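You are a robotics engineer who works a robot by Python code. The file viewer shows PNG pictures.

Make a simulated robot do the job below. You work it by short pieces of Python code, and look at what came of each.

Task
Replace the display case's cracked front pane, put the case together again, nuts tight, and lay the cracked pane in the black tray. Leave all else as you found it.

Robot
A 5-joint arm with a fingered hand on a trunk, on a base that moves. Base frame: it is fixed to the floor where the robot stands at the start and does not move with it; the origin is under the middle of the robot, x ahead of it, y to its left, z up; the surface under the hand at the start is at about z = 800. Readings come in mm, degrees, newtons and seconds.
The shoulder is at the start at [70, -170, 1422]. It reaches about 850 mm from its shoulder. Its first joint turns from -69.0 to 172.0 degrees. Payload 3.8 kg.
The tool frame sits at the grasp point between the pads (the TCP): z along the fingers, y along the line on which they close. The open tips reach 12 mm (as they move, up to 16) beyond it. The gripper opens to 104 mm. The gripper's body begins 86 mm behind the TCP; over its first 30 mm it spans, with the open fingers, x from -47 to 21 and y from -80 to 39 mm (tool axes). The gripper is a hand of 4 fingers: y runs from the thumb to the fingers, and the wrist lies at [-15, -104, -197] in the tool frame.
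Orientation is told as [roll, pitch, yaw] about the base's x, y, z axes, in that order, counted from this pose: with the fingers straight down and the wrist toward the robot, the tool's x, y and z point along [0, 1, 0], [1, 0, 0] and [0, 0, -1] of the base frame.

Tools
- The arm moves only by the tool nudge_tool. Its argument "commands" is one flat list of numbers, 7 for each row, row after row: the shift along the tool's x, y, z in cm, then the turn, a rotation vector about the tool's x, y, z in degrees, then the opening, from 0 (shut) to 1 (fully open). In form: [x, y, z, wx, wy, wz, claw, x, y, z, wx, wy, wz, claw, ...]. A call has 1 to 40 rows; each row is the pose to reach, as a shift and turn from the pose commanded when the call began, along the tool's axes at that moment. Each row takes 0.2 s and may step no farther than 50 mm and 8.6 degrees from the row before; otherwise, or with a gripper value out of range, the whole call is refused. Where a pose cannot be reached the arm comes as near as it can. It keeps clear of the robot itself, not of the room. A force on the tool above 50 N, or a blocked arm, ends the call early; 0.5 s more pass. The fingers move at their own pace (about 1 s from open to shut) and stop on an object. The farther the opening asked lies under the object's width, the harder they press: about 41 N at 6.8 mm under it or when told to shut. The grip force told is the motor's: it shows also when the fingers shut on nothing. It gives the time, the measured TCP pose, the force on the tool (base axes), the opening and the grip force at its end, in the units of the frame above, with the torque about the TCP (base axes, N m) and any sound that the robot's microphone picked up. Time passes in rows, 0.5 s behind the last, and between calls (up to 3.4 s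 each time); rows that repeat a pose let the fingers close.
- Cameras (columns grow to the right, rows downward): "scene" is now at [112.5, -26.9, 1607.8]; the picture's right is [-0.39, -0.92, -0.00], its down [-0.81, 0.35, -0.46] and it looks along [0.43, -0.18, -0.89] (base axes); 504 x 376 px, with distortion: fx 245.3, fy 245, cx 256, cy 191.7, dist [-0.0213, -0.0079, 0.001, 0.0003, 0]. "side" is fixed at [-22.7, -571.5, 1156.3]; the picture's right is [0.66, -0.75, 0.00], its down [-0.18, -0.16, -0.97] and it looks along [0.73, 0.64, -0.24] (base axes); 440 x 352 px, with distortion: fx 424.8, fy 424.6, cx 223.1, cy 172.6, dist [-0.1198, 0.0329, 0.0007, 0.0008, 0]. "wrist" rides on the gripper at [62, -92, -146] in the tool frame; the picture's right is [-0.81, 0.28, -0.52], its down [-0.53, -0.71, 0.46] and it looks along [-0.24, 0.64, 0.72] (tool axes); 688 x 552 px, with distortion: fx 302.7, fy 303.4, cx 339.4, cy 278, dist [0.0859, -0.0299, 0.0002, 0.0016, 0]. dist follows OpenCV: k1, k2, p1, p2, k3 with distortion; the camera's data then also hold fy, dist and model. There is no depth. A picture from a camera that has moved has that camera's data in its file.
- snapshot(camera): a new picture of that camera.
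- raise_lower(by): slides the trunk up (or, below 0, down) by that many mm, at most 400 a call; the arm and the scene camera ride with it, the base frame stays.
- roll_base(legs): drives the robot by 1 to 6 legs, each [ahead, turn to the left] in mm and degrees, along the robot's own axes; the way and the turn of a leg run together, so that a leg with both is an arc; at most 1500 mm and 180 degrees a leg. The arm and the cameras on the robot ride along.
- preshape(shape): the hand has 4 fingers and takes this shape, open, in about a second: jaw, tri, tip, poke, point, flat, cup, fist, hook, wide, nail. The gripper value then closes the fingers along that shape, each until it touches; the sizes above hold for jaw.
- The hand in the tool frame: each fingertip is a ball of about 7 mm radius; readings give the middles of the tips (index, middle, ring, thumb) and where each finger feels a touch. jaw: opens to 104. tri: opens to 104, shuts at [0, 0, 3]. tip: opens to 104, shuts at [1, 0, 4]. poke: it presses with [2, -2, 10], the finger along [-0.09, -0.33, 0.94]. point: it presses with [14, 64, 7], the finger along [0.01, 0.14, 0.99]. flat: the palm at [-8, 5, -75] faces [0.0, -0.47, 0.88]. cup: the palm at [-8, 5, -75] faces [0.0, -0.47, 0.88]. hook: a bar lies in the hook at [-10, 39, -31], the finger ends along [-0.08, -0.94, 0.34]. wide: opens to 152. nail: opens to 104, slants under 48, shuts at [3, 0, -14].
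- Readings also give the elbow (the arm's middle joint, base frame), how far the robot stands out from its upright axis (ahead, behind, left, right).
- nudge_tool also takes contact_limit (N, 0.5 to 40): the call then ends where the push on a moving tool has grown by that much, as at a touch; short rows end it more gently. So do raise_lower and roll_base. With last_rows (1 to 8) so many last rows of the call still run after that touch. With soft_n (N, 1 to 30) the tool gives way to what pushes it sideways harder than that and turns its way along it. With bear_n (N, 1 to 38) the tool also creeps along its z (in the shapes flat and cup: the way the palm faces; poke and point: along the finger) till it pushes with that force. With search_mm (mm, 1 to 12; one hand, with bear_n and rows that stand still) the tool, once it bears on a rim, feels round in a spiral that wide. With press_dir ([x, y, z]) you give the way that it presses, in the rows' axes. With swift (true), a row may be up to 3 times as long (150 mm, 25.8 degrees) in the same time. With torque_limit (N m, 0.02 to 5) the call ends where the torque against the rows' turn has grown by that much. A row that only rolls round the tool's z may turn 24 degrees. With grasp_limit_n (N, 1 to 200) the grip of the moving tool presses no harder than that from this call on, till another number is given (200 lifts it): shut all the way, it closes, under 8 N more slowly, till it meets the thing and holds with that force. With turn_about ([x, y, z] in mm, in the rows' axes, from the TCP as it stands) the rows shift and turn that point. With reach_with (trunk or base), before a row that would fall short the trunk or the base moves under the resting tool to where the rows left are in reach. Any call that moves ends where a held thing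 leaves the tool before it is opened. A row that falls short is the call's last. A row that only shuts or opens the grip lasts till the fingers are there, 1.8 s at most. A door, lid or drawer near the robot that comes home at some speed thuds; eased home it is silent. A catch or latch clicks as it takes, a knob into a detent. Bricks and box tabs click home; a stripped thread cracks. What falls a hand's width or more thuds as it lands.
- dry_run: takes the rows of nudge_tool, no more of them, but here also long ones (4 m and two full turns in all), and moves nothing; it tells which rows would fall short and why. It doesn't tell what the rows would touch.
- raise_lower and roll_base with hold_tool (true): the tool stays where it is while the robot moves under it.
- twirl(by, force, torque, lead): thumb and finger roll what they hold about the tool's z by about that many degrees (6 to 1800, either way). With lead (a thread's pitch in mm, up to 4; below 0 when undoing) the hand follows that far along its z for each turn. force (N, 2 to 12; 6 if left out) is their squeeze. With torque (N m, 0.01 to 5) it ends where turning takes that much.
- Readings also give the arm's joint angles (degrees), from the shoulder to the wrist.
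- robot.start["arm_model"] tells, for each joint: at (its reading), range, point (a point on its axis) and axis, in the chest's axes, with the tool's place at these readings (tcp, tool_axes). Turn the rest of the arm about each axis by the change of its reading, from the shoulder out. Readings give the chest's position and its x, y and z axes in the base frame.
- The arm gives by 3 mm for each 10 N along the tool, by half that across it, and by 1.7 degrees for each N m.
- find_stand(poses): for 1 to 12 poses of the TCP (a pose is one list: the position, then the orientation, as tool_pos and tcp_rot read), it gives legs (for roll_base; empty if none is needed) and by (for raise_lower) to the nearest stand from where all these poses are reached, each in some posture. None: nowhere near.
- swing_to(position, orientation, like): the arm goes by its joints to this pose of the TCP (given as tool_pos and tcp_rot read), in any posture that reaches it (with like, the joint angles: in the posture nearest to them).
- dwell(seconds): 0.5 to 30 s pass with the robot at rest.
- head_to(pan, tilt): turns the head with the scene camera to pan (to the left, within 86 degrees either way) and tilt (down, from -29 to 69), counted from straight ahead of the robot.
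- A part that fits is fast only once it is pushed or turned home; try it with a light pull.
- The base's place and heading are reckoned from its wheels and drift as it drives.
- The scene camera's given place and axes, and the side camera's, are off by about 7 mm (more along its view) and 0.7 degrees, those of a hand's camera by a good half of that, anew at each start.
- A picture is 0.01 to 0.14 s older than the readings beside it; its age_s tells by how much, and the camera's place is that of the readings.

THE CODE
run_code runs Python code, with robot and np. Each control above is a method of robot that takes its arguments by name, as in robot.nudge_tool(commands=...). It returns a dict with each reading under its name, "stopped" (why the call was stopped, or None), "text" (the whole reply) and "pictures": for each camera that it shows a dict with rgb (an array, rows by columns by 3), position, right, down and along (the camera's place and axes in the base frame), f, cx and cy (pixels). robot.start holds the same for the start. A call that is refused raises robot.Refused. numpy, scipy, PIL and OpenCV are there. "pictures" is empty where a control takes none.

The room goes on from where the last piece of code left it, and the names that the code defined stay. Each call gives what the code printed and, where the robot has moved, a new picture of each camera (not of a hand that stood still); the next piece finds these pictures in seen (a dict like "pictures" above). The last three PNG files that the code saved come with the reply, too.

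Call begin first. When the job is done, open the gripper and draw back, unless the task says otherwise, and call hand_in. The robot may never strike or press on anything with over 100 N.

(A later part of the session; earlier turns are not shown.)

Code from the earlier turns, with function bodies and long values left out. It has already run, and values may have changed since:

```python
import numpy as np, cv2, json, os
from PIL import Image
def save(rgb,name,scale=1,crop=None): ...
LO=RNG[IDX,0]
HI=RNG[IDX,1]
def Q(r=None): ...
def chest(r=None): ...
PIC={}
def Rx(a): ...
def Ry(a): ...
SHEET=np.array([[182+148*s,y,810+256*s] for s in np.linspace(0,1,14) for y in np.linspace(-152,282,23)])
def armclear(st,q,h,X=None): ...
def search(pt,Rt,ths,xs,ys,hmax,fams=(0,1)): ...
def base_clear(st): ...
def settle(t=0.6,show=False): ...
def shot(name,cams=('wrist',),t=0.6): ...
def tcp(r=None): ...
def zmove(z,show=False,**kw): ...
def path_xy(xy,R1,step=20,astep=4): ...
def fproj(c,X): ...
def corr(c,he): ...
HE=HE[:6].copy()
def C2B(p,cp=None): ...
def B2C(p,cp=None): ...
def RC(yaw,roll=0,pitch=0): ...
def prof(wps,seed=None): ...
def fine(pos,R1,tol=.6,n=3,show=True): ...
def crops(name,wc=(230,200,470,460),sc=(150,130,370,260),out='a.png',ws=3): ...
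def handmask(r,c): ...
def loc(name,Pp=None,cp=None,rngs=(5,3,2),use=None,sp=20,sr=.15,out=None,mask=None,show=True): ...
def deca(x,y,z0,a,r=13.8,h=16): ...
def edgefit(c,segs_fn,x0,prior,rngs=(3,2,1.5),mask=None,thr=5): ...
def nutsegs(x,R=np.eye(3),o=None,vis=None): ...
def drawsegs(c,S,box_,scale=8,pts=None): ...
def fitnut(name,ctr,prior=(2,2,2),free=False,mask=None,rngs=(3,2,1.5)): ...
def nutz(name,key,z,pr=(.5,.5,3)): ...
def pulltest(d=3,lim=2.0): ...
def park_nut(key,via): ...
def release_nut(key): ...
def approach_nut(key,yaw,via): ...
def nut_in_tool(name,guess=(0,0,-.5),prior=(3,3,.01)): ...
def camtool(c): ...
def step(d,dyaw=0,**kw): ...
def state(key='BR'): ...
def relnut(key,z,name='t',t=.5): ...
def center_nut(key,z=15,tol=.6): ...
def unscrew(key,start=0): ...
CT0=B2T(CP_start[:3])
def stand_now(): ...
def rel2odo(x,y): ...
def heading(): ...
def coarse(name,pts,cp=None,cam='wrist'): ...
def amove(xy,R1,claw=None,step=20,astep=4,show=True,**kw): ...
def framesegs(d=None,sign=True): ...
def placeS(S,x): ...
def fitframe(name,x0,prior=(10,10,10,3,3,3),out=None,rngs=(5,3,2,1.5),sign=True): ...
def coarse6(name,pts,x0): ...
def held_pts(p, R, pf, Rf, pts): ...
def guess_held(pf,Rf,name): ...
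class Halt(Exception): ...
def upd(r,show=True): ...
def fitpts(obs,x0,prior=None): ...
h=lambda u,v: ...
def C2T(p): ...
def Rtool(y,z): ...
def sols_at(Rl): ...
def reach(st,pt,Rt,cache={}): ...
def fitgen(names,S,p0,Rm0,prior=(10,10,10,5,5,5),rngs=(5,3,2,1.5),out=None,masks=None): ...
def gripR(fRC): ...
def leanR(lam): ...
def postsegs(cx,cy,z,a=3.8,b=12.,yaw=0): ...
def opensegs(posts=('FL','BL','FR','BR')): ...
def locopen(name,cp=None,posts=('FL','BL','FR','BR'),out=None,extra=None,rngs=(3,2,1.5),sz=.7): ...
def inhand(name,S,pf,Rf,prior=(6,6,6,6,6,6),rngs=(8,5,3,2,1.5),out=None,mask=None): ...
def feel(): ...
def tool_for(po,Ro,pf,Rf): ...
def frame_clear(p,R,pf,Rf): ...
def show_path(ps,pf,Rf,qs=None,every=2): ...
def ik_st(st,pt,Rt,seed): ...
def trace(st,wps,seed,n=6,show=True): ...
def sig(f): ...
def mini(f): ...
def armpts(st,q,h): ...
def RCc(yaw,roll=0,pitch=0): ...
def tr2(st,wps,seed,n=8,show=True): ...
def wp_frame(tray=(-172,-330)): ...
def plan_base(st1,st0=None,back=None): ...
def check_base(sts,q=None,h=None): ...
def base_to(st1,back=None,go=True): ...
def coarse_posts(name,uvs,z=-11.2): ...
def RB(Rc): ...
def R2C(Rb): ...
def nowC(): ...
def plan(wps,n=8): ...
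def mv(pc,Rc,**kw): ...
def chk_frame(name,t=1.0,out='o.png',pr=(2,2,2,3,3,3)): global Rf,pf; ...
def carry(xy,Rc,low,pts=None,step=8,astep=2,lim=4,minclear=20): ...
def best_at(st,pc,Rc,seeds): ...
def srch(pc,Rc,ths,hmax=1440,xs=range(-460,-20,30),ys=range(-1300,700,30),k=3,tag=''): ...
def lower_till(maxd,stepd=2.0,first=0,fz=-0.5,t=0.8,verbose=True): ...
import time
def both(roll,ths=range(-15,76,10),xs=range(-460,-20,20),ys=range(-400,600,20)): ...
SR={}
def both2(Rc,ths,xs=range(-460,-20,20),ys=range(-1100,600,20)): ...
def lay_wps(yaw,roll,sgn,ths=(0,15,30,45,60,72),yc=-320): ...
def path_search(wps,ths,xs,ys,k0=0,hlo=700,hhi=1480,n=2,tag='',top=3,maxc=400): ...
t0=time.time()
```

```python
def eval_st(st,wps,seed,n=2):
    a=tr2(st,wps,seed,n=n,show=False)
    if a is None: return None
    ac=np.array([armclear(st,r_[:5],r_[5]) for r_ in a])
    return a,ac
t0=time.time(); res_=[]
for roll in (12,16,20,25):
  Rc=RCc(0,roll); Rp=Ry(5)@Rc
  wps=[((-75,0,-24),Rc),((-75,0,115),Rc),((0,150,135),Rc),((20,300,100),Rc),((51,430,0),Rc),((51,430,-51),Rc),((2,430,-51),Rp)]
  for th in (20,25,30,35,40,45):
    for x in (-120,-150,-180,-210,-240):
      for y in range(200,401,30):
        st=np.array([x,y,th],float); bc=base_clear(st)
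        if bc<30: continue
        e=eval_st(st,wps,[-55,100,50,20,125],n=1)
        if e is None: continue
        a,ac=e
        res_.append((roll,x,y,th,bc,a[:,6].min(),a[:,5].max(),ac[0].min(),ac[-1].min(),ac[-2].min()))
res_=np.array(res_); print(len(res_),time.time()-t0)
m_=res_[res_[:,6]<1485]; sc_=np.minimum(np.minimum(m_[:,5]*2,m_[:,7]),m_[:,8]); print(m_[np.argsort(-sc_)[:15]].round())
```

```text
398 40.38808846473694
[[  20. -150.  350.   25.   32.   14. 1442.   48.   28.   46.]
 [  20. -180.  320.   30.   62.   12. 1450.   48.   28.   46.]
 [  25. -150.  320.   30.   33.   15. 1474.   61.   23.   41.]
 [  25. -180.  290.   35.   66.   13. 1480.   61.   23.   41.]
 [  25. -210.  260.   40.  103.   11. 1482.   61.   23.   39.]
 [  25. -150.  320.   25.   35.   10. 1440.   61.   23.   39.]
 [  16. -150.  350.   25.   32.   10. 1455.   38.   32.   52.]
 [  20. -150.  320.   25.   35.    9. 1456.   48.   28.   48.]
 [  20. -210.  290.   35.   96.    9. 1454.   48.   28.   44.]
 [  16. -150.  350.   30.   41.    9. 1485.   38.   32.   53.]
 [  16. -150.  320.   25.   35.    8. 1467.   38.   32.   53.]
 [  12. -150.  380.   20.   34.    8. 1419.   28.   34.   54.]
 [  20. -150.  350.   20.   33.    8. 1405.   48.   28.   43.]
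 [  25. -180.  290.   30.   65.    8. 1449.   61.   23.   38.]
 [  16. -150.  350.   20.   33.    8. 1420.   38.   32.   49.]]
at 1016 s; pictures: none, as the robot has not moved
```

```python
mv((-100,-330),RCc(0)); mv((-20,-200),RCc(40)); mv((30,-100),RCc(65))
roll=20; Rc=RCc(0,roll); Rp=Ry(5)@Rc
wps=[((-75,0,-24),Rc),((-75,0,115),Rc),((0,150,135),Rc),((20,300,100),Rc),((51,430,0),Rc),((51,430,-51),Rc),((2,430,-51),Rp)]
for st in ([-165,335,27.],[-170,345,27.],[-160,345,26.],[-175,330,29.]):
    st=np.array(st); a,ac=eval_st(st,wps,[-55,100,50,20,125],n=2); print(st,round(base_clear(st)),'mg',a[:,6].min().round(),'h',a[:,5].max().round(),ac.min(0).round())
st=np.array([-165,340,27.]); tr2(st,wps,[-55,100,50,20,125],n=2)
pre=st-np.r_[50*np.cos(np.radians(27)),50*np.sin(np.radians(27)),0]; print(pre)
base_to(pre,go=False)
```

```text
at [ -98.8 -330.8   18.2] q [-52.  75.  86. -13.  98.] h 1483 F [-0.5, -0.8, -0.4]
at [ -21.  -198.2  117.6] q [-52. 100.  88.   9.  91.] h 1484 F [0.1, 0.3, 0.1]
at [ 29.8 -98.3 244. ] q [-46. 120.  83.  31.  92.] h 1484 F [-0.3, 0.9, -0.4]
[-165.  335.   27.] 46 mg 13.0 h 1443.0 [154.  28.  28.  48.  75.]
Traceback (most recent call last):
  File "code120", line 5, in <module>
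    st=np.array(st); a,ac=eval_st(st,wps,[-55,100,50,20,125],n=2); print(st,round(base_clear(st)),'mg',a[:,6].min().round(),'h',a[:,5].max().round(),ac.min(0).round())
                     ^^^^
TypeError: cannot unpack non-iterable NoneType object
at 1023 s; pictures: scene, wrist, side
```

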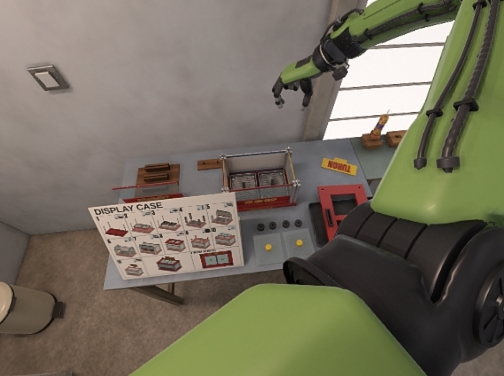

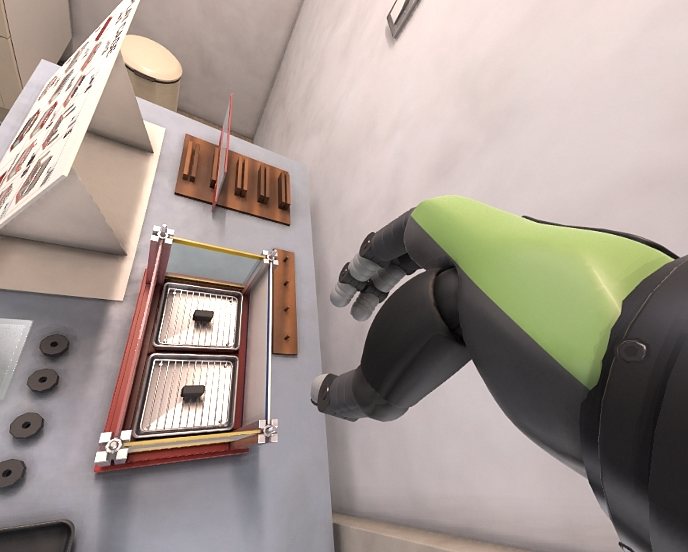

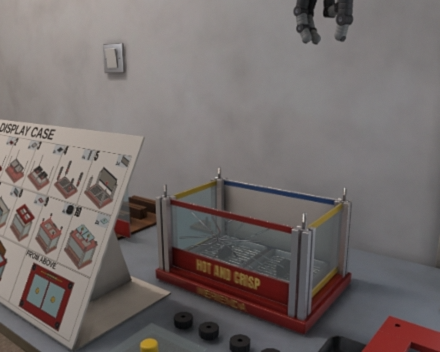

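```python
def cond(st,pc,Rc,seed):
    q,h=ik_st(st,C2T(pc),Rc,seed)
    if q is None: return None
    g=[];dq=0
    for d in ((3,0,0),(0,3,0)):
        q2,h2=ik_st(st,C2T(np.array(pc)+d),Rc,q)
        if q2 is None: return None
        g.append((h2-h)/3); dq=max(dq,np.abs(q2-q).max()/3)
    return q,h,np.array(g),dq
for st in ([-165,335,27.],[-150,320,27.],[-150,290,28.],[-150,260,30.],[-150,200,20.],[-150,140,10.],[-150,100,15.]):
    st=np.array(st); print(st,round(base_clear(st)))
    for nm_,pc,R_ in (('case',(-75,0,-24),Rc),('slot3',(51,430,-51),Rc),('spare',(2,430,-51),Rp)):
        c_=cond(st,pc,R_,[-50,105,70,20,130])
        print('    ',nm_,None if c_ is None else (c_[0].round(),round(c_[1]),'dh/dxy',c_[2].round(2),'dq/mm',round(c_[3],2),'mg',round(np.minimum(c_[0]-LO,HI-c_[0]).min())))
```

```text
[-165.  335.   27.] 46
     case (array([-49.,  89.,  19.,  69., 122.]), 1195, 'dh/dxy', array([-3.38,  4.03]), 'dq/mm', np.float64(0.69), 'mg', 17)
     slot3 (array([-50., 126.,  92.,  -4., 159.]), 1194, 'dh/dxy', array([-0.84, -0.31]), 'dq/mm', np.float64(0.22), 'mg', 13)
     spare (array([-53., 124.,  98.,  -8., 158.]), 1241, 'dh/dxy', array([-0.64, -0.36]), 'dq/mm', np.float64(0.2), 'mg', 13)
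[-150.  320.   27.] 31
     case (array([-48.,  84.,  30.,  58., 117.]), 1268, 'dh/dxy', array([-1.65,  1.89]), 'dq/mm', np.float64(0.38), 'mg', 18)
     slot3 (array([-50., 127.,  96.,  -8., 160.]), 1201, 'dh/dxy', array([-0.73, -0.35]), 'dq/mm', np.float64(0.22), 'mg', 12)
     spare (array([-53., 125., 102., -12., 159.]), 1244, 'dh/dxy', array([-0.55, -0.39]), 'dq/mm', np.float64(0.2), 'mg', 13)
[-150.  290.   28.] 39
     case (array([-48.,  81.,  39.,  49., 115.]), 1317, 'dh/dxy', array([-1.27,  1.23]), 'dq/mm', np.float64(0.29), 'mg', 18)
     slot3 (array([-51., 130.,  98., -11., 164.]), 1199, 'dh/dxy', array([-0.65, -0.33]), 'dq/mm', np.float64(0.22), 'mg', 8)
     spare (array([-54., 128., 104., -14., 164.]), 1240, 'dh/dxy', array([-0.49, -0.39]), 'dq/mm', np.float64(0.2), 'mg', 8)
[-150.  260.   30.] 35
     case (array([-48.,  77.,  44.,  43., 112.]), 1357, 'dh/dxy', array([-1.11,  0.91]), 'dq/mm', np.float64(0.26), 'mg', 18)
     slot3 (array([-52., 132.,  99., -14., 168.]), 1206, 'dh/dxy', array([-0.56, -0.29]), 'dq/mm', np.float64(0.22), 'mg', 4)
     spare (array([-55., 131., 105., -17., 168.]), 1243, 'dh/dxy', array([-0.41, -0.35]), 'dq/mm', np.float64(0.21), 'mg', 4)
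[-150.  200.   20.] 62
     case (array([-49.,  89.,  70.,  23., 117.]), 1337, 'dh/dxy', array([-1.04,  0.3 ]), 'dq/mm', np.float64(0.21), 'mg', 17)
     slot3 (array([-39., 163.,  96.,   4., 191.]), 1039, 'dh/dxy', array([-1.3 , -1.42]), 'dq/mm', np.float64(0.33), 'mg', -19)
     spare (array([-40., 162., 105.,  -1., 191.]), 1086, 'dh/dxy', array([-0.88, -1.66]), 'dq/mm', np.float64(0.27), 'mg', -19)
[-150.  140.   10.] 73
     case (array([-46., 108.,  90.,  10., 129.]), 1264, 'dh/dxy', array([-1.13, -0.07]), 'dq/mm', np.float64(0.19), 'mg', 20)
     slot3 None
     spare None
[-150.  100.   15.] 90
     case (array([-48., 102.,  94.,   2., 126.]), 1303, 'dh/dxy', array([-0.94, -0.21]), 'dq/mm', np.float64(0.19), 'mg', 18)
     slot3 None
     spare None
at 1023 s; pictures: none, as the robot has not moved
```

```python
def show_c(st,pc,R_,seed=[-50,105,70,20,130]):
    c_=cond(np.array(st,float),pc,R_,seed)
    if c_ is None: return 'None'
    return f"h{c_[1]:.0f} g{np.linalg.norm(c_[2]):.1f} mg{np.minimum(c_[0]-LO,HI-c_[0]).min():.0f} ac{armclear(np.array(st,float),c_[0],c_[1]).min():.0f} bc{base_clear(np.array(st,float)):.0f}"
for roll in (15,20):
  Rc=RCc(0,roll); Rp=Ry(5)@Rc
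  for xy in ((-160,260),(-160,290),(-160,320),(-190,260),(-190,290)):
    print(roll,xy,'case',[ (th,show_c([*xy,th],(-75,0,-24),Rc)) for th in (5,15,22)])
    print('       spare',[ (th,show_c([*xy,th],(2,430,-51),Rp)) for th in (30,38,45)])
    print('       slot3',[ (th,show_c([*xy,th],(51,430,-51),Rc)) for th in (30,38,45)])
```

```text
15 (-160, 260) case [(5, 'h1189 g1.8 mg19 ac35 bc64'), (15, 'h1280 g1.4 mg16 ac35 bc58'), (22, 'h1325 g1.3 mg16 ac35 bc48')]
       spare [(30, 'h1268 g0.4 mg1 ac32 bc44'), (38, 'h1306 g0.3 mg4 ac32 bc49'), (45, 'h1335 g0.4 mg4 ac32 bc62')]
       slot3 [(30, 'h1234 g0.5 mg1 ac57 bc44'), (38, 'h1276 g0.4 mg6 ac58 bc49'), (45, 'h1308 g0.5 mg7 ac58 bc62')]
15 (-160, 290) case [(5, 'h1164 g2.3 mg19 ac35 bc61'), (15, 'h1259 g1.6 mg16 ac35 bc50'), (22, 'h1302 g1.6 mg15 ac35 bc37')]
       spare [(30, 'h1273 g0.4 mg6 ac32 bc48'), (38, 'h1312 g0.4 mg5 ac32 bc52'), (45, 'h1344 g0.5 mg6 ac32 bc62')]
       slot3 [(30, 'h1237 g0.5 mg7 ac56 bc48'), (38, 'h1280 g0.5 mg8 ac57 bc52'), (45, 'h1316 g0.6 mg8 ac56 bc62')]
15 (-160, 320) case [(5, 'h1120 g3.7 mg19 ac35 bc59'), (15, 'h1226 g2.2 mg16 ac35 bc42'), (22, 'h1267 g2.1 mg15 ac35 bc49')]
       spare [(30, 'h1279 g0.5 mg7 ac32 bc43'), (38, 'h1320 g0.5 mg6 ac32 bc56'), (45, 'h1354 g0.6 mg7 ac32 bc62')]
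       slot3 [(30, 'h1241 g0.6 mg10 ac55 bc43'), (38, 'h1287 g0.6 mg9 ac55 bc56'), (45, 'h1325 g0.7 mg10 ac55 bc62')]
15 (-190, 260) case [(5, 'h1129 g2.7 mg20 ac35 bc94'), (15, 'h1240 g1.7 mg16 ac35 bc87'), (22, 'h1288 g1.5 mg15 ac35 bc76')]
       spare [(30, 'h1256 g0.5 mg-1 ac32 bc73'), (38, 'h1296 g0.4 mg3 ac32 bc79'), (45, 'h1326 g0.4 mg3 ac32 bc92')]
       slot3 [(30, 'h1218 g0.6 mg-1 ac53 bc73'), (38, 'h1262 g0.5 mg5 ac55 bc79'), (45, 'h1294 g0.5 mg5 ac56 bc92')]
15 (-190, 290) case [(5, 'h1082 g5.0 mg20 ac35 bc91'), (15, 'h1211 g2.2 mg16 ac35 bc79'), (22, 'h1260 g1.9 mg15 ac35 bc65')]
       spare [(30, 'h1260 g0.5 mg5 ac32 bc74'), (38, 'h1301 g0.5 mg4 ac32 bc82'), (45, 'h1332 g0.5 mg5 ac32 bc92')]
       slot3 [(30, 'h1219 g0.7 mg4 ac53 bc74'), (38, 'h1265 g0.6 mg7 ac54 bc82'), (45, 'h1300 g0.6 mg7 ac55 bc92')]
20 (-160, 260) case [(5, 'h1157 g2.3 mg22 ac48 bc64'), (15, 'h1261 g1.6 mg18 ac48 bc58'), (22, 'h1307 g1.5 mg17 ac48 bc48')]
       spare [(30, 'h1239 g0.6 mg4 ac28 bc44'), (38, 'h1288 g0.5 mg9 ac28 bc49'), (45, 'h1326 g0.6 mg9 ac28 bc62')]
       slot3 [(30, 'h1200 g0.7 mg4 ac51 bc44'), (38, 'h1254 g0.6 mg12 ac53 bc49'), (45, 'h1297 g0.7 mg12 ac53 bc62')]
20 (-160, 290) case [(5, 'h1121 g3.4 mg22 ac48 bc61'), (15, 'h1233 g2.0 mg18 ac48 bc50'), (22, 'h1279 g1.8 mg17 ac48 bc37')]
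       spare [(30, 'h1249 g0.6 mg10 ac28 bc48'), (38, 'h1299 g0.6 mg10 ac28 bc52'), (45, 'h1340 g0.7 mg10 ac28 bc62')]
       slot3 [(30, 'h1209 g0.7 mg9 ac50 bc48'), (38, 'h1264 g0.7 mg13 ac51 bc52'), (45, 'h1309 g0.8 mg14 ac51 bc62')]
20 (-160, 320) case [(5, 'None'), (15, 'h1190 g2.9 mg18 ac48 bc42'), (22, 'h1234 g2.6 mg17 ac48 bc49')]
       spare [(30, 'h1260 g0.7 mg12 ac28 bc43'), (38, 'h1310 g0.7 mg11 ac28 bc56'), (45, 'h1353 g0.7 mg11 ac28 bc62')]
       slot3 [(30, 'h1218 g0.8 mg14 ac48 bc43'), (38, 'h1275 g0.8 mg14 ac49 bc56'), (45, 'h1322 g0.8 mg15 ac49 bc62')]
20 (-190, 260) case [(5, 'h1072 g5.1 mg24 ac48 bc94'), (15, 'h1214 g2.0 mg19 ac48 bc87'), (22, 'h1267 g1.8 mg17 ac48 bc76')]
       spare [(30, 'h1223 g0.7 mg1 ac28 bc73'), (38, 'h1275 g0.6 mg9 ac28 bc79'), (45, 'h1314 g0.6 mg9 ac28 bc92')]
       slot3 [(30, 'h1179 g0.8 mg1 ac47 bc73'), (38, 'h1237 g0.7 mg10 ac50 bc79'), (45, 'h1280 g0.7 mg11 ac50 bc92')]
20 (-190, 290) case [(5, 'None'), (15, 'h1177 g2.8 mg19 ac48 bc79'), (22, 'h1231 g2.4 mg17 ac48 bc65')]
       spare [(30, 'h1233 g0.7 mg7 ac28 bc74'), (38, 'h1284 g0.6 mg10 ac28 bc82'), (45, 'h1324 g0.7 mg10 ac28 bc92')]
       slot3 [(30, 'h1187 g0.9 mg6 ac45 bc74'), (38, 'h1245 g0.8 mg12 ac48 bc82'), (45, 'h1290 g0.8 mg13 ac48 bc92')]
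at 1023 s; pictures: none, as the robot has not moved
```

```python
SP=np.array([-152,280,26.])
pre=SP-np.r_[60*np.cos(np.radians(26)),60*np.sin(np.radians(26)),0]; print(pre,base_clear(SP))
base_to(pre)
shot('b2',('wrist','scene')); print(B2C(tcp()[0]))
```

```text
[-205.93  253.7    26.  ] 34.6268735654669
legs [[0.0, 69.7], [437.3, 0.0], [0.0, -72.4]]
base clear 46 arm-sheet [424. 291. 184. 262. 125.] max C x 46 low z 244
t 1032.3 pos [408.3, 160.4, 1207.1] rot [0.1, -0.2, 71.4] F [-0.2, 0.4, 0.2] w 43.8 g 0.1 q [-45.7, 120.1, 83.2, 31.1, 92.4] h 1483.3 base [-259.1, 231.2, 35.5]  
stand [-236.39  244.33   29.57]
[-63.98 333.93 244.61]
at 1034 s; pictures: scene, wrist, side
```

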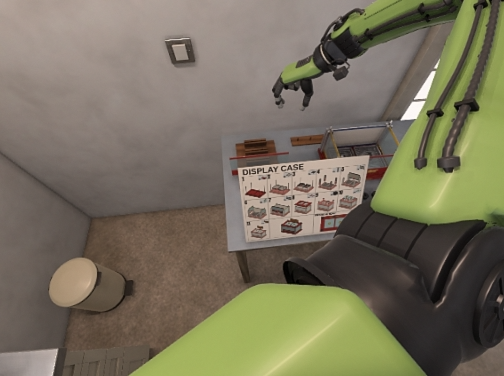

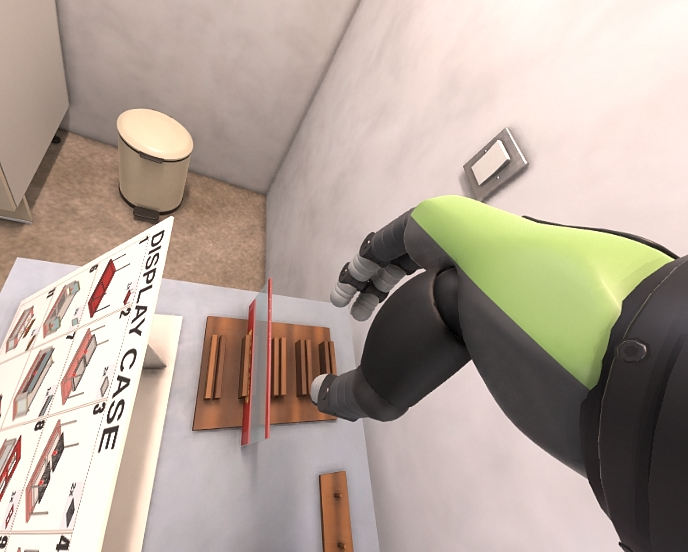

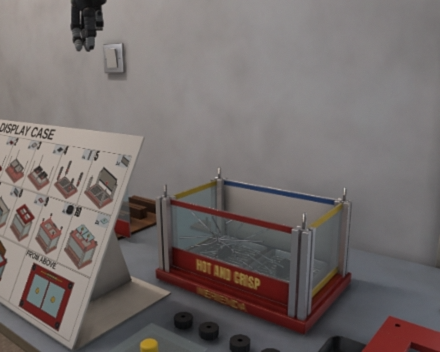

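```python
def path_report(xy,Rc,dz=0,step=20,astep=4):
    qs,ps=path_xy(C2B([xy[0],xy[1],0])[:2],RB(Rc),step,astep); st=stand_now(); h=chest()[0][2]+dz
    ac=np.array([armclear(st,q,h) for q in qs]); z=np.array([B2C(p)[2]+dz for p,_ in ps]); mg=min(np.minimum(q-LO,HI-q).min() for q in qs)
    print('path z',z[0].round(),z.min().round(),z.max().round(),z[-1].round(),'sheet',ac.min(0).round(),'mg',round(mg),'q',qs[-1].round())
    return z,ac
for xy,yw in (((-60,120),45),((-60,80),35),((-80,60),30),((-60,100),25)):
    try: path_report(xy,RCc(yw))
    except Exception as e: print(xy,yw,e)
for xy,yw in (((-60,100),10),((-70,50),10),((-60,100),0)):
    try: path_report(xy,RCc(yw,18))
    except Exception as e: print(xy,yw,e)
```

```text
path z 244.0 179.0 244.0 183.0 sheet [416. 227. 141. 197.  91.] mg 14 q [-52. 101.  58.  41.  89.]
path z 244.0 169.0 244.0 176.0 sheet [411. 216. 130. 187.  82.] mg 13 q [-53.  99.  55.  38.  94.]
path z 244.0 145.0 244.0 147.0 sheet [405. 193.  99. 164.  51.] mg 13 q [-53.  94.  56.  34.  94.]
path z 244.0 146.0 244.0 146.0 sheet [409. 193. 108. 164.  66.] mg 13 q [-53.  98.  64.  23. 102.]
path z 244.0 173.0 244.0 175.0 sheet [408. 208. 126. 193.  81.] mg 17 q [-49.  95.  57.  34. 121.]
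path z 244.0 175.0 244.0 194.0 sheet [405. 211. 127. 195.  78.] mg 17 q [-49.  93.  47.  45. 120.]
path z 244.0 149.0 244.0 149.0 sheet [404. 185. 100. 167.  66.] mg 16 q [-50.  93.  63.  22. 127.]
at 1034 s; pictures: none, as the robot has not moved
```

```python
mv((-60,80),RCc(35)); mv((-60,20),RCc(30))
shot('b3',('wrist','scene')); save(PIC['b3']['wrist']['rgb'],'w.png',2)
c=corr(PIC['b3']['wrist'],HE); print(fproj(c,C2B(np.array([[-74.8,124.6,-11],[74.8,124.6,-11],[-74.8,-124.6,-11],[74.8,-124.6,-11]]))).round())
```

```text
at [-60.5  79.4 178.1] q [-53.  99.  54.  39.  94.] h 1483 F [-0.9, 0.3, 0.1]
at [-60.2  20.  211.3] q [-53.  98.  42.  48.  97.] h 1483 F [-0.6, -0.3, -0.4]
[[178. 331.]
 [283. 281.]
 [303. 542.]
 [384. 433.]]
at 1039 s; pictures: scene, wrist, side, w.png
```

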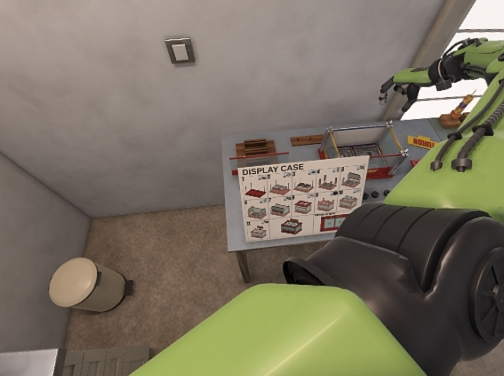

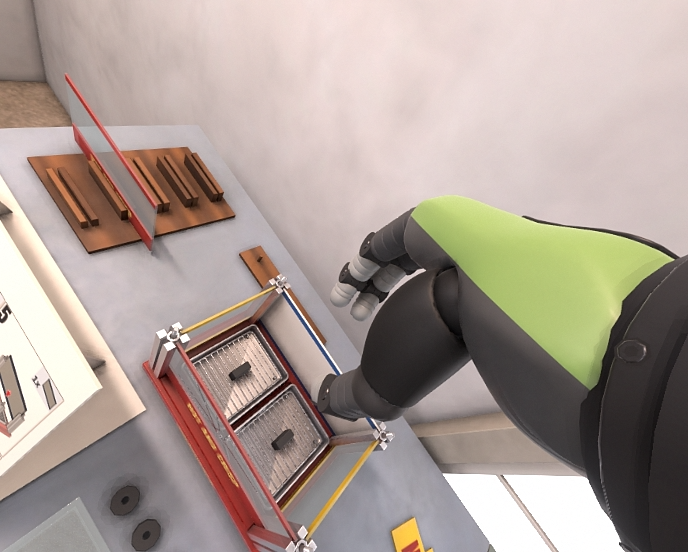

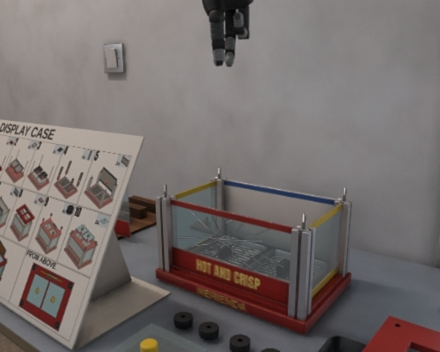

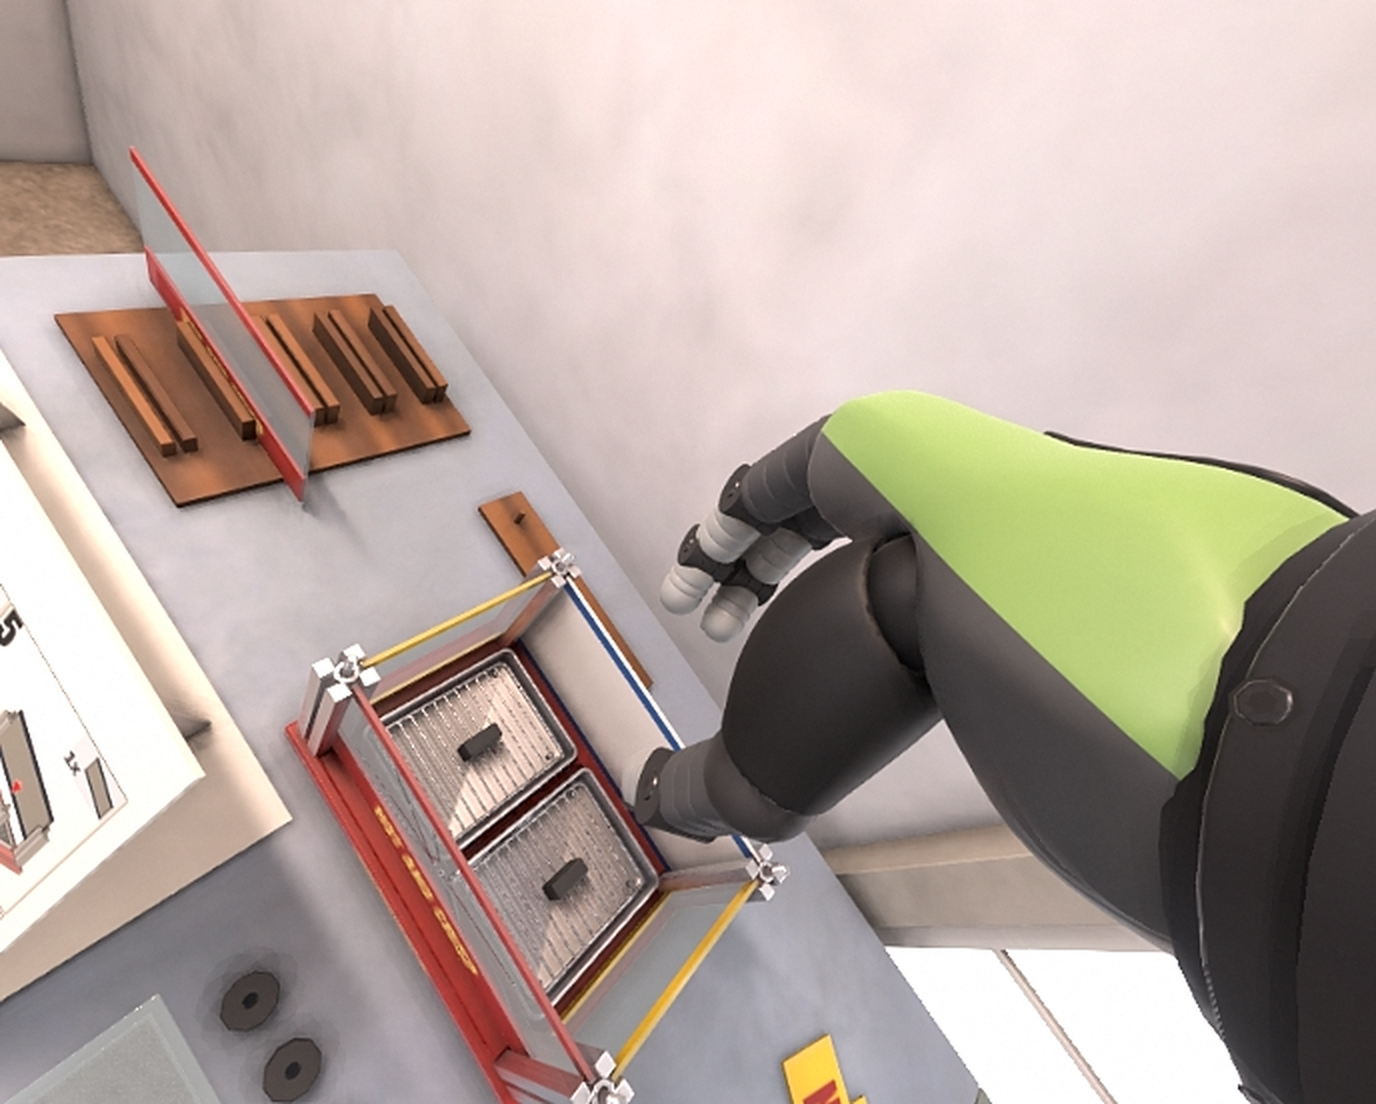

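```python
cp=coarse_posts('b3',{'FL':(173,336),'BL':(279,285),'FR':(301,547),'BR':(382,436)})
cp=locopen('b3',cp,out='o.png'); CP=np.array([cp[0],cp[1],962.1,cp[3]]); print(stand_now(),nowC()[0])
base_to(SP,go=False)
```

```text
coarse [ 502.05 -167.21    6.59] res [-0.5 -0.3  0.5 -1.5  0.2  1.1  0.7 -0.5]
b3 open case pose [ 502.31 -166.99  962.24    6.59] med 0.23 79
[-226.1   255.21   28.82] [-55.04  22.35 211.16]
legs [[0.0, -10.3], [78.1, 0.0], [0.0, 7.5]]
base clear 30 arm-sheet [386. 278. 180. 232. 129.] max C x -5 low z 211
at 1039 s; pictures: o.png
```

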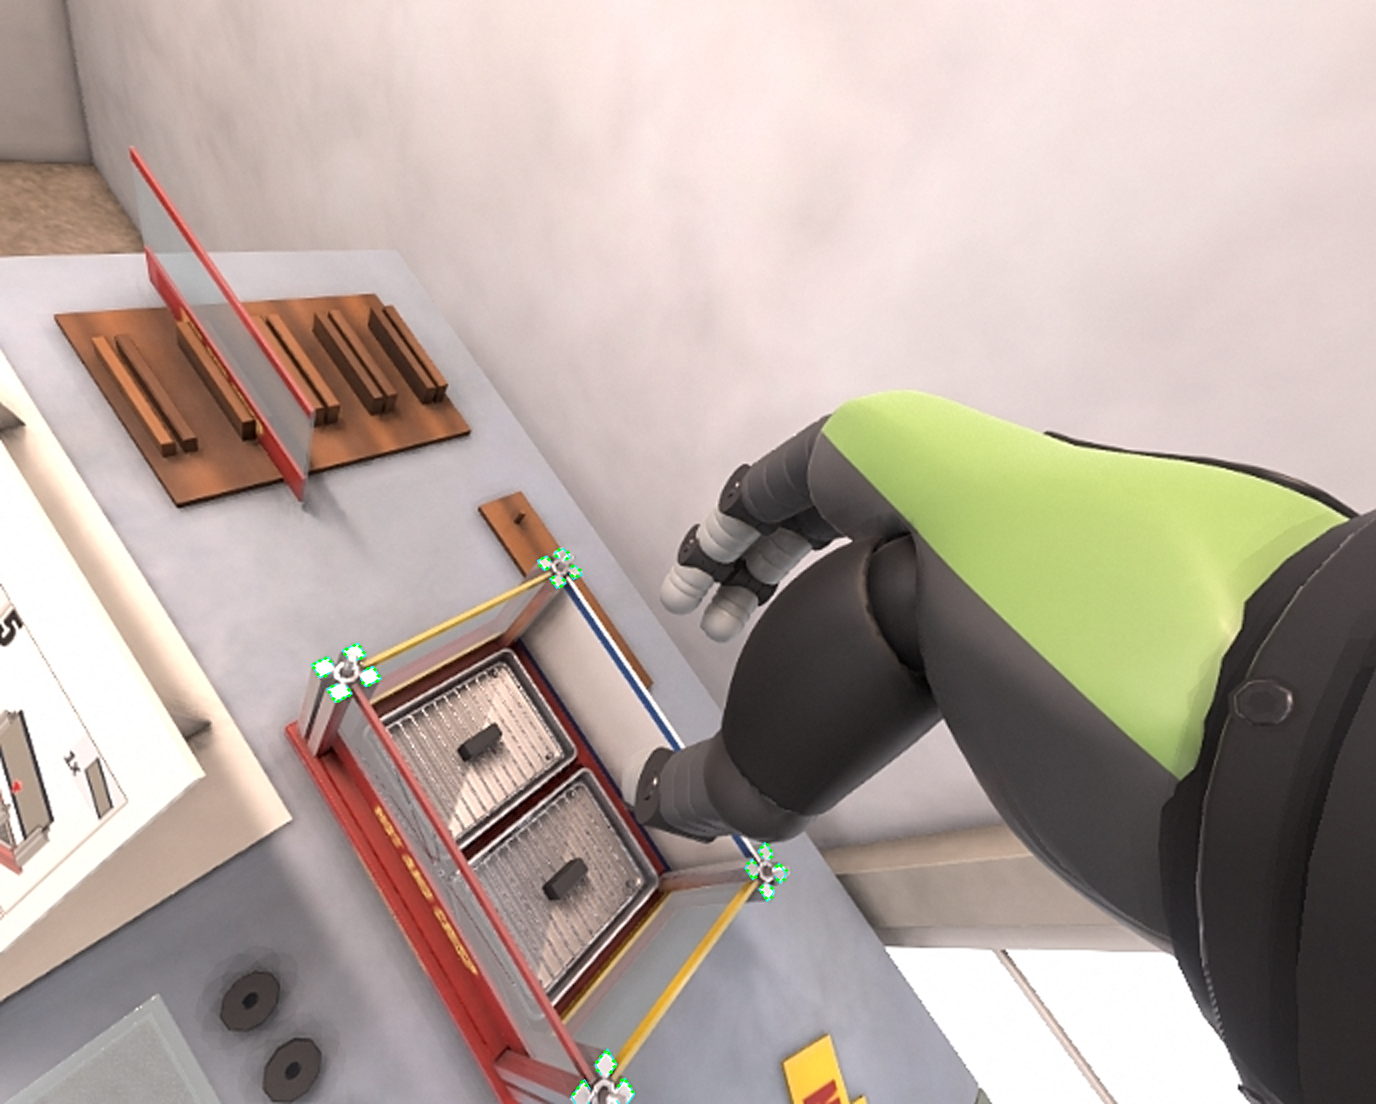

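```python
base_to([-157,283,27])
shot('b4',('wrist','scene')); cp=locopen('b4',CP,rngs=(5,3,2,1.5),out='o.png'); CP=np.array([cp[0],cp[1],962.1,cp[3]]); print(stand_now(),base_clear(stand_now()),nowC()[0])
for roll in (15,18):
    Rc=RCc(0,roll); Rp=Ry(5)@Rc
    print(roll,show_c(stand_now(),(-75,0,-24),Rc),'|',show_c(stand_now(),(2,430,-51),Rp),'|',show_c(stand_now(),(51,430,-51),Rc),'|',show_c(stand_now(),(101,430,-51),Rc))
```

```text
legs [[0.0, -6.9], [74.5, 0.0], [0.0, 5.1]]
base clear 35 arm-sheet [386. 278. 180. 232. 129.] max C x -1 low z 211
t 1042.1 pos [501.9, -131.3, 1173.2] rot [0.0, 0.2, 34.4] F [0.0, 0.2, 0.6] w 43.8 g 0.0 q [-53.0, 97.7, 42.1, 48.3, 97.3] h 1483.4 base [-196.6, 266.6, 33.8]  
stand [-158.24  283.21   27.31]
b4 open case pose [ 502.25 -167.2   962.86    6.71] med 0.13 78
[-157.08  284.68   27.19] 43.16896927897768 [  1.34  33.36 212.25]
15 h1334 g1.5 mg16 ac35 bc43 | h1257 g0.4 mg3 ac32 bc43 | h1220 g0.6 mg3 ac56 bc43 | h1186 g0.8 mg0 ac85 bc43
18 h1321 g1.6 mg17 ac43 bc43 | h1239 g0.6 mg5 ac30 bc43 | h1199 g0.7 mg4 ac52 bc43 | h1160 g1.0 mg1 ac79 bc43
at 1044 s; pictures: scene, wrist, side, o.png
```

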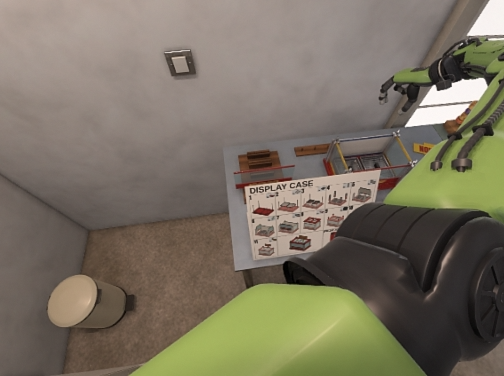

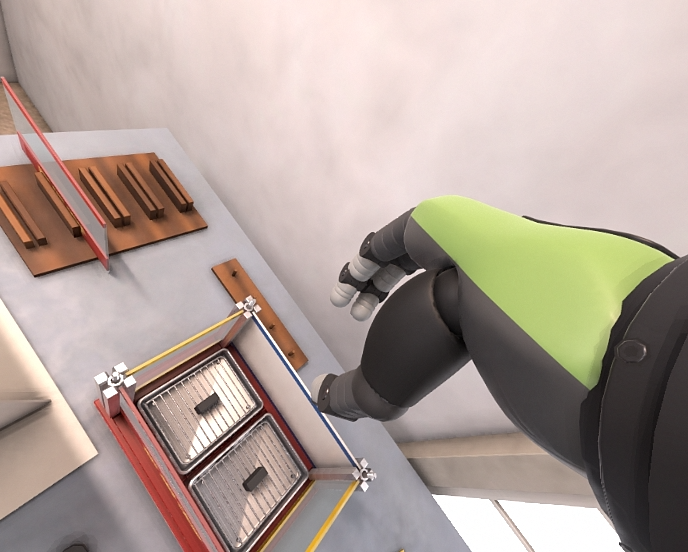

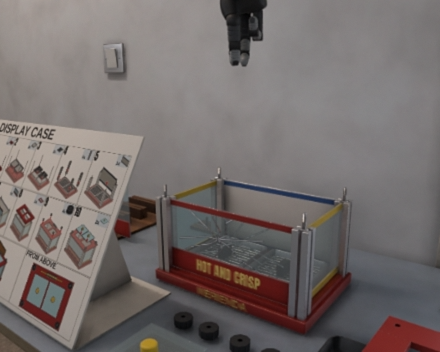

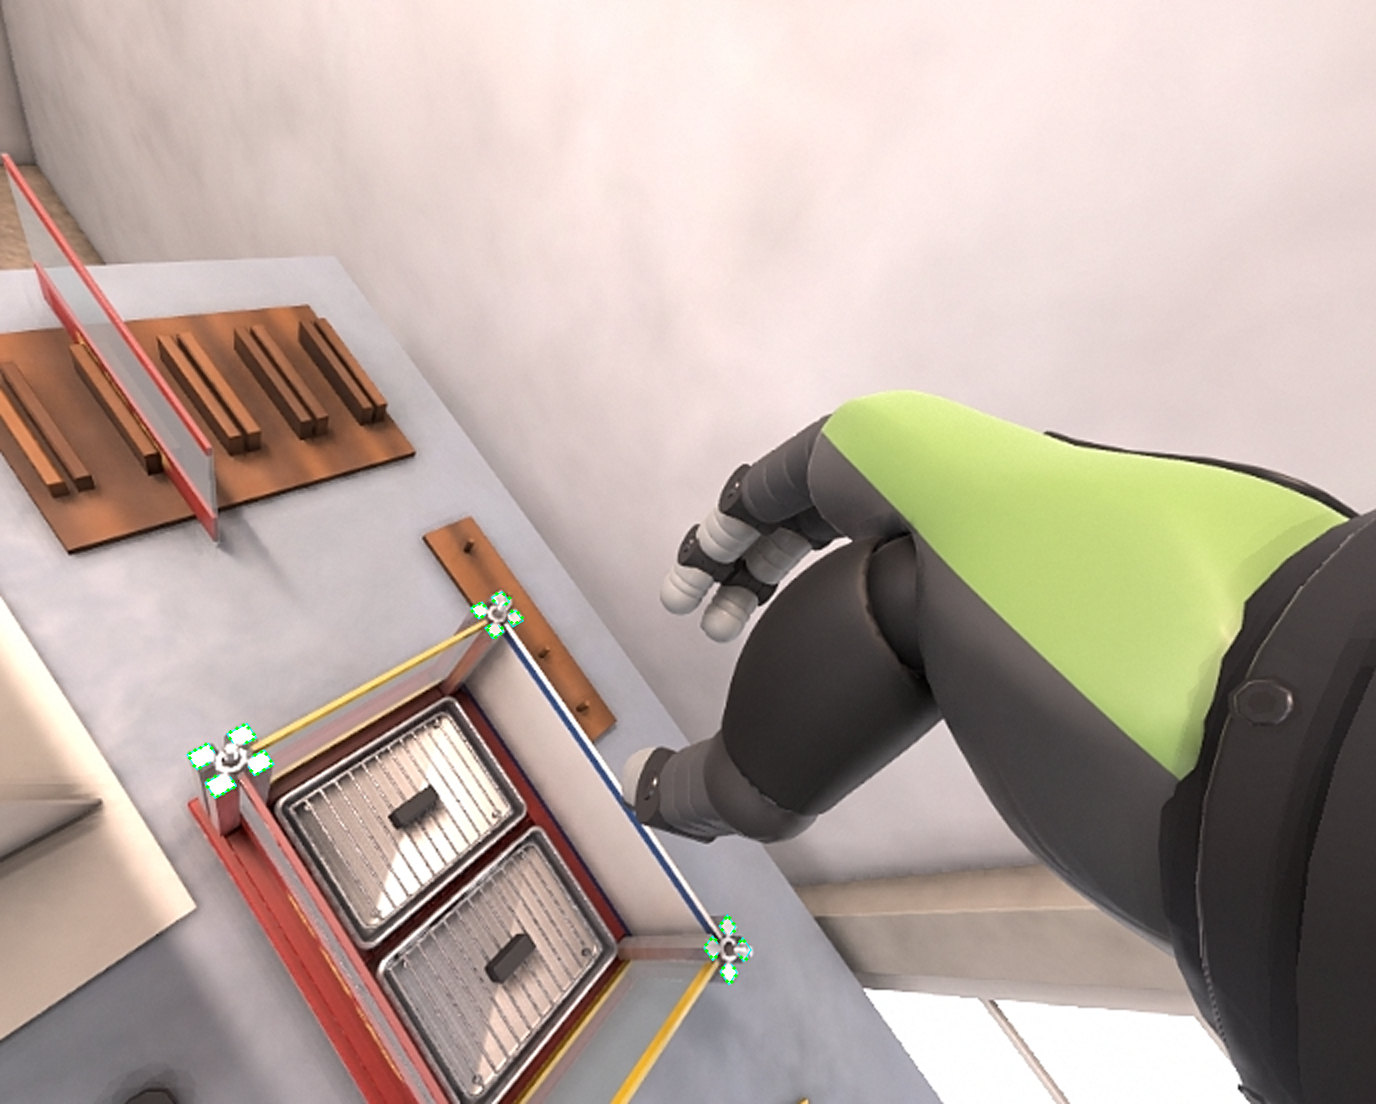

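```python
Rc=RCc(0,18)
for xy in ((0,150),(20,300),(40,400)):
    path_report(xy,Rc)
mv((0,150),Rc); mv((20,300),Rc); mv((30,400),Rc)
zmove(C2B([0,0,100])[2],contact_limit=5); settle()
shot('r1',('wrist','scene')); save(PIC['r1']['wrist']['rgb'],'w.png',2); print(nowC()[0],armclear(stand_now(),Q(),chest()[0][2]))
```

```text
path z 213.0 142.0 213.0 142.0 sheet [381. 179. 133. 179. 117.] mg 13 q [-50.  94.  70.  17. 126.]
path z 213.0 152.0 213.0 175.0 sheet [386. 200. 155. 187. 131.] mg 13 q [-51. 110.  91.  -5. 142.]
path z 213.0 158.0 219.0 219.0 sheet [386. 211. 163. 190. 136.] mg 11 q [-52. 129.  97. -11. 161.]
at [  0.2 151.  140.2] q [-50.  94.  70.  16. 126.] h 1484 F [0.1, -1.0, -0.8]
at [ 20.9 299.1 174.9] q [-51. 110.  91.  -4. 142.] h 1484 F [-0.2, 0.0, 0.3]
at [ 29.  397.7 213.4] q [-52. 127.  99. -13. 159.] h 1483 F [-0.4, -0.6, -0.1]
[ 30.25 398.06  99.61] [345.3  148.71 128.87 155.85 132.08]
at 1060 s; pictures: scene, wrist, side, w.png
```

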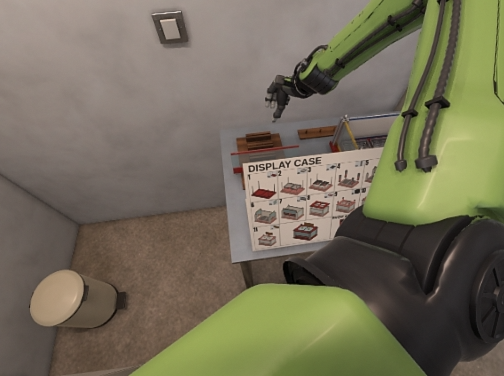

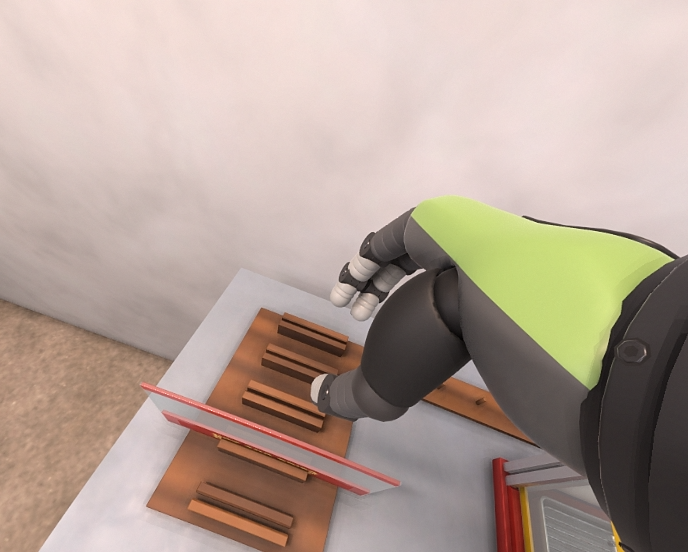

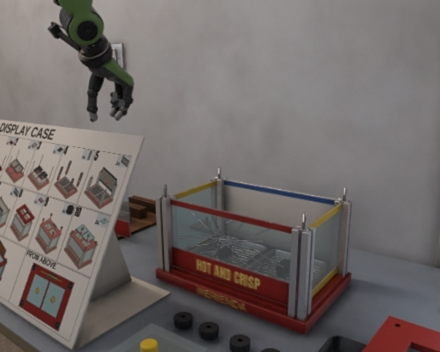

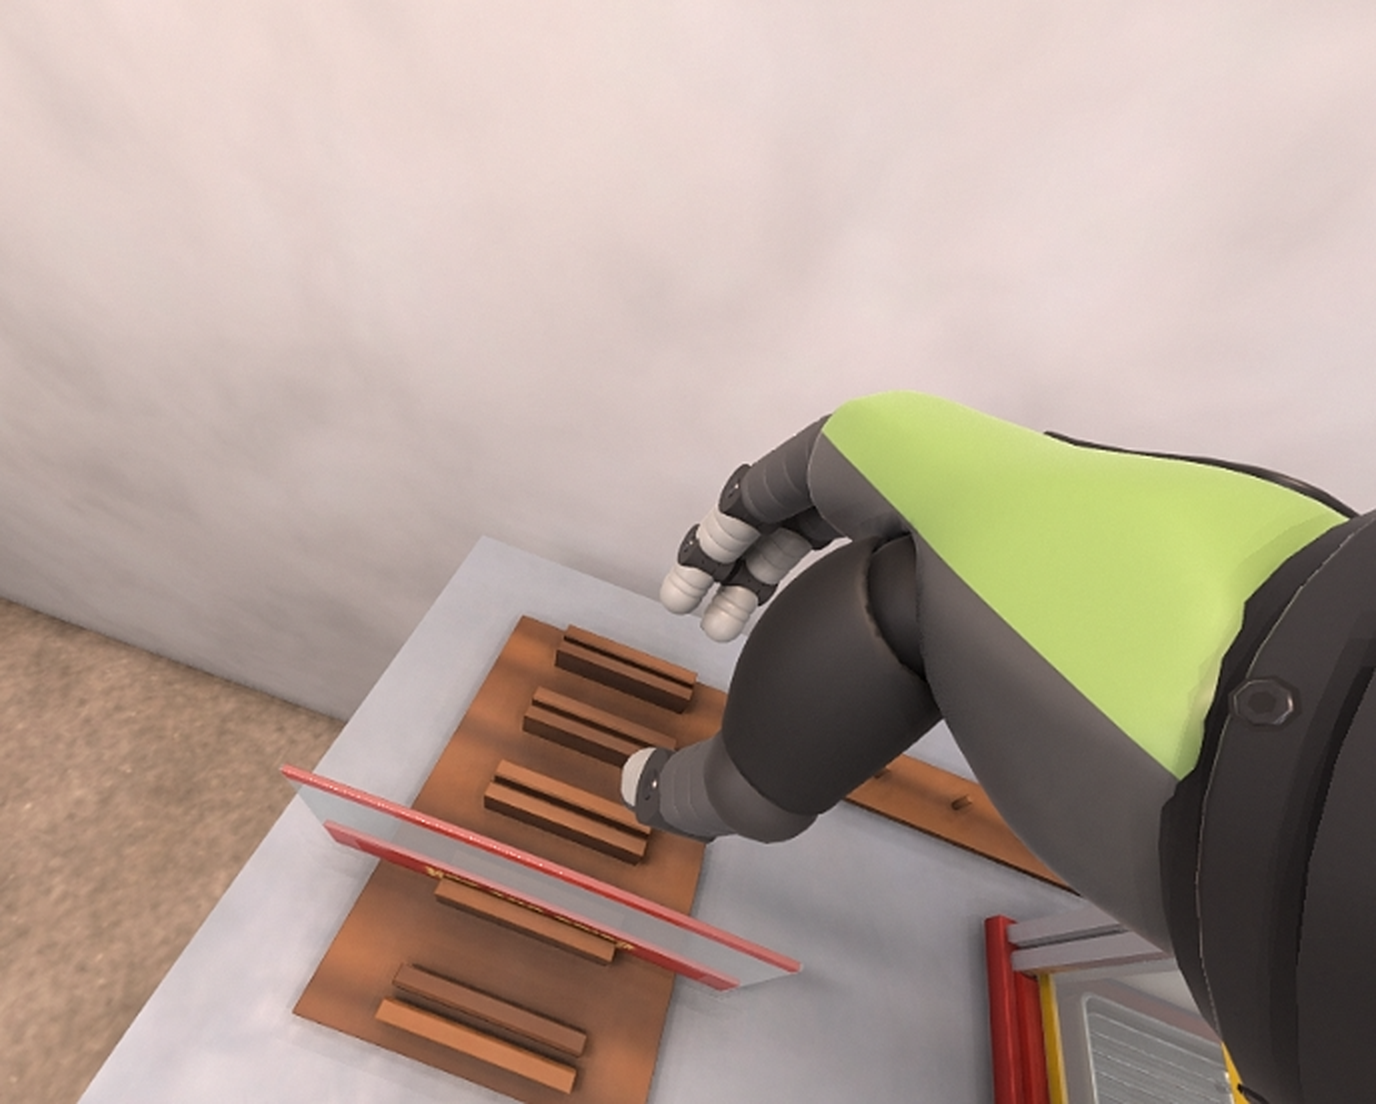

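```python
path_report((75,400),Rc); mv((75,400),Rc); zmove(C2B([0,0,15])[2],contact_limit=5); settle()
shot('r2',('wrist','scene')); print(nowC()[0],armclear(stand_now(),Q(),chest()[0][2]))
def grid_crop(name,box,scale,out,cam='wrist',gstep=10):
    im=Image.fromarray(PIC[name][cam]['rgb']).crop(box); im=im.resize((im.width*scale,im.height*scale),Image.BICUBIC); a=np.array(im)
    for u in range((box[0]//gstep+1)*gstep,box[2],gstep):
        x=int((u-box[0]+0.5)*scale); a[:8,x]=(0,255,0); 
        if u%(2*gstep)==0: cv2.putText(a,str(u),(x-12,22),cv2.FONT_HERSHEY_SIMPLEX,0.4,(0,120,0),1)
    for v in range((box[1]//gstep+1)*gstep,box[3],gstep):
        y=int((v-box[1]+0.5)*scale); a[y,:8]=(0,255,0)
        if v%(2*gstep)==0: cv2.putText(a,str(v),(10,y+4),cv2.FONT_HERSHEY_SIMPLEX,0.4,(0,120,0),1)
    Image.fromarray(a).save(out)
grid_crop('r2',(120,320,440,552),4,'a.png'); grid_crop('b4',(0,60,230,290),5,'b.png'); grid_crop('b2',(180,265,350,455),6,'c.png')
```

```text
path z 100.0 100.0 130.0 130.0 sheet [345. 149. 129. 156. 132.] mg 8 q [-52. 132.  89.  -4. 164.]
at [ 75.3 399.4 131.1] q [-52. 132.  90.  -4. 164.] h 1371 F [-0.8, -0.4, -0.9]
[ 74.81 398.79  15.17] [244.58 106.22 106.36 128.28 155.38]
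at 1071 s; pictures: scene, wrist, side, a.png, b.png, c.png
```

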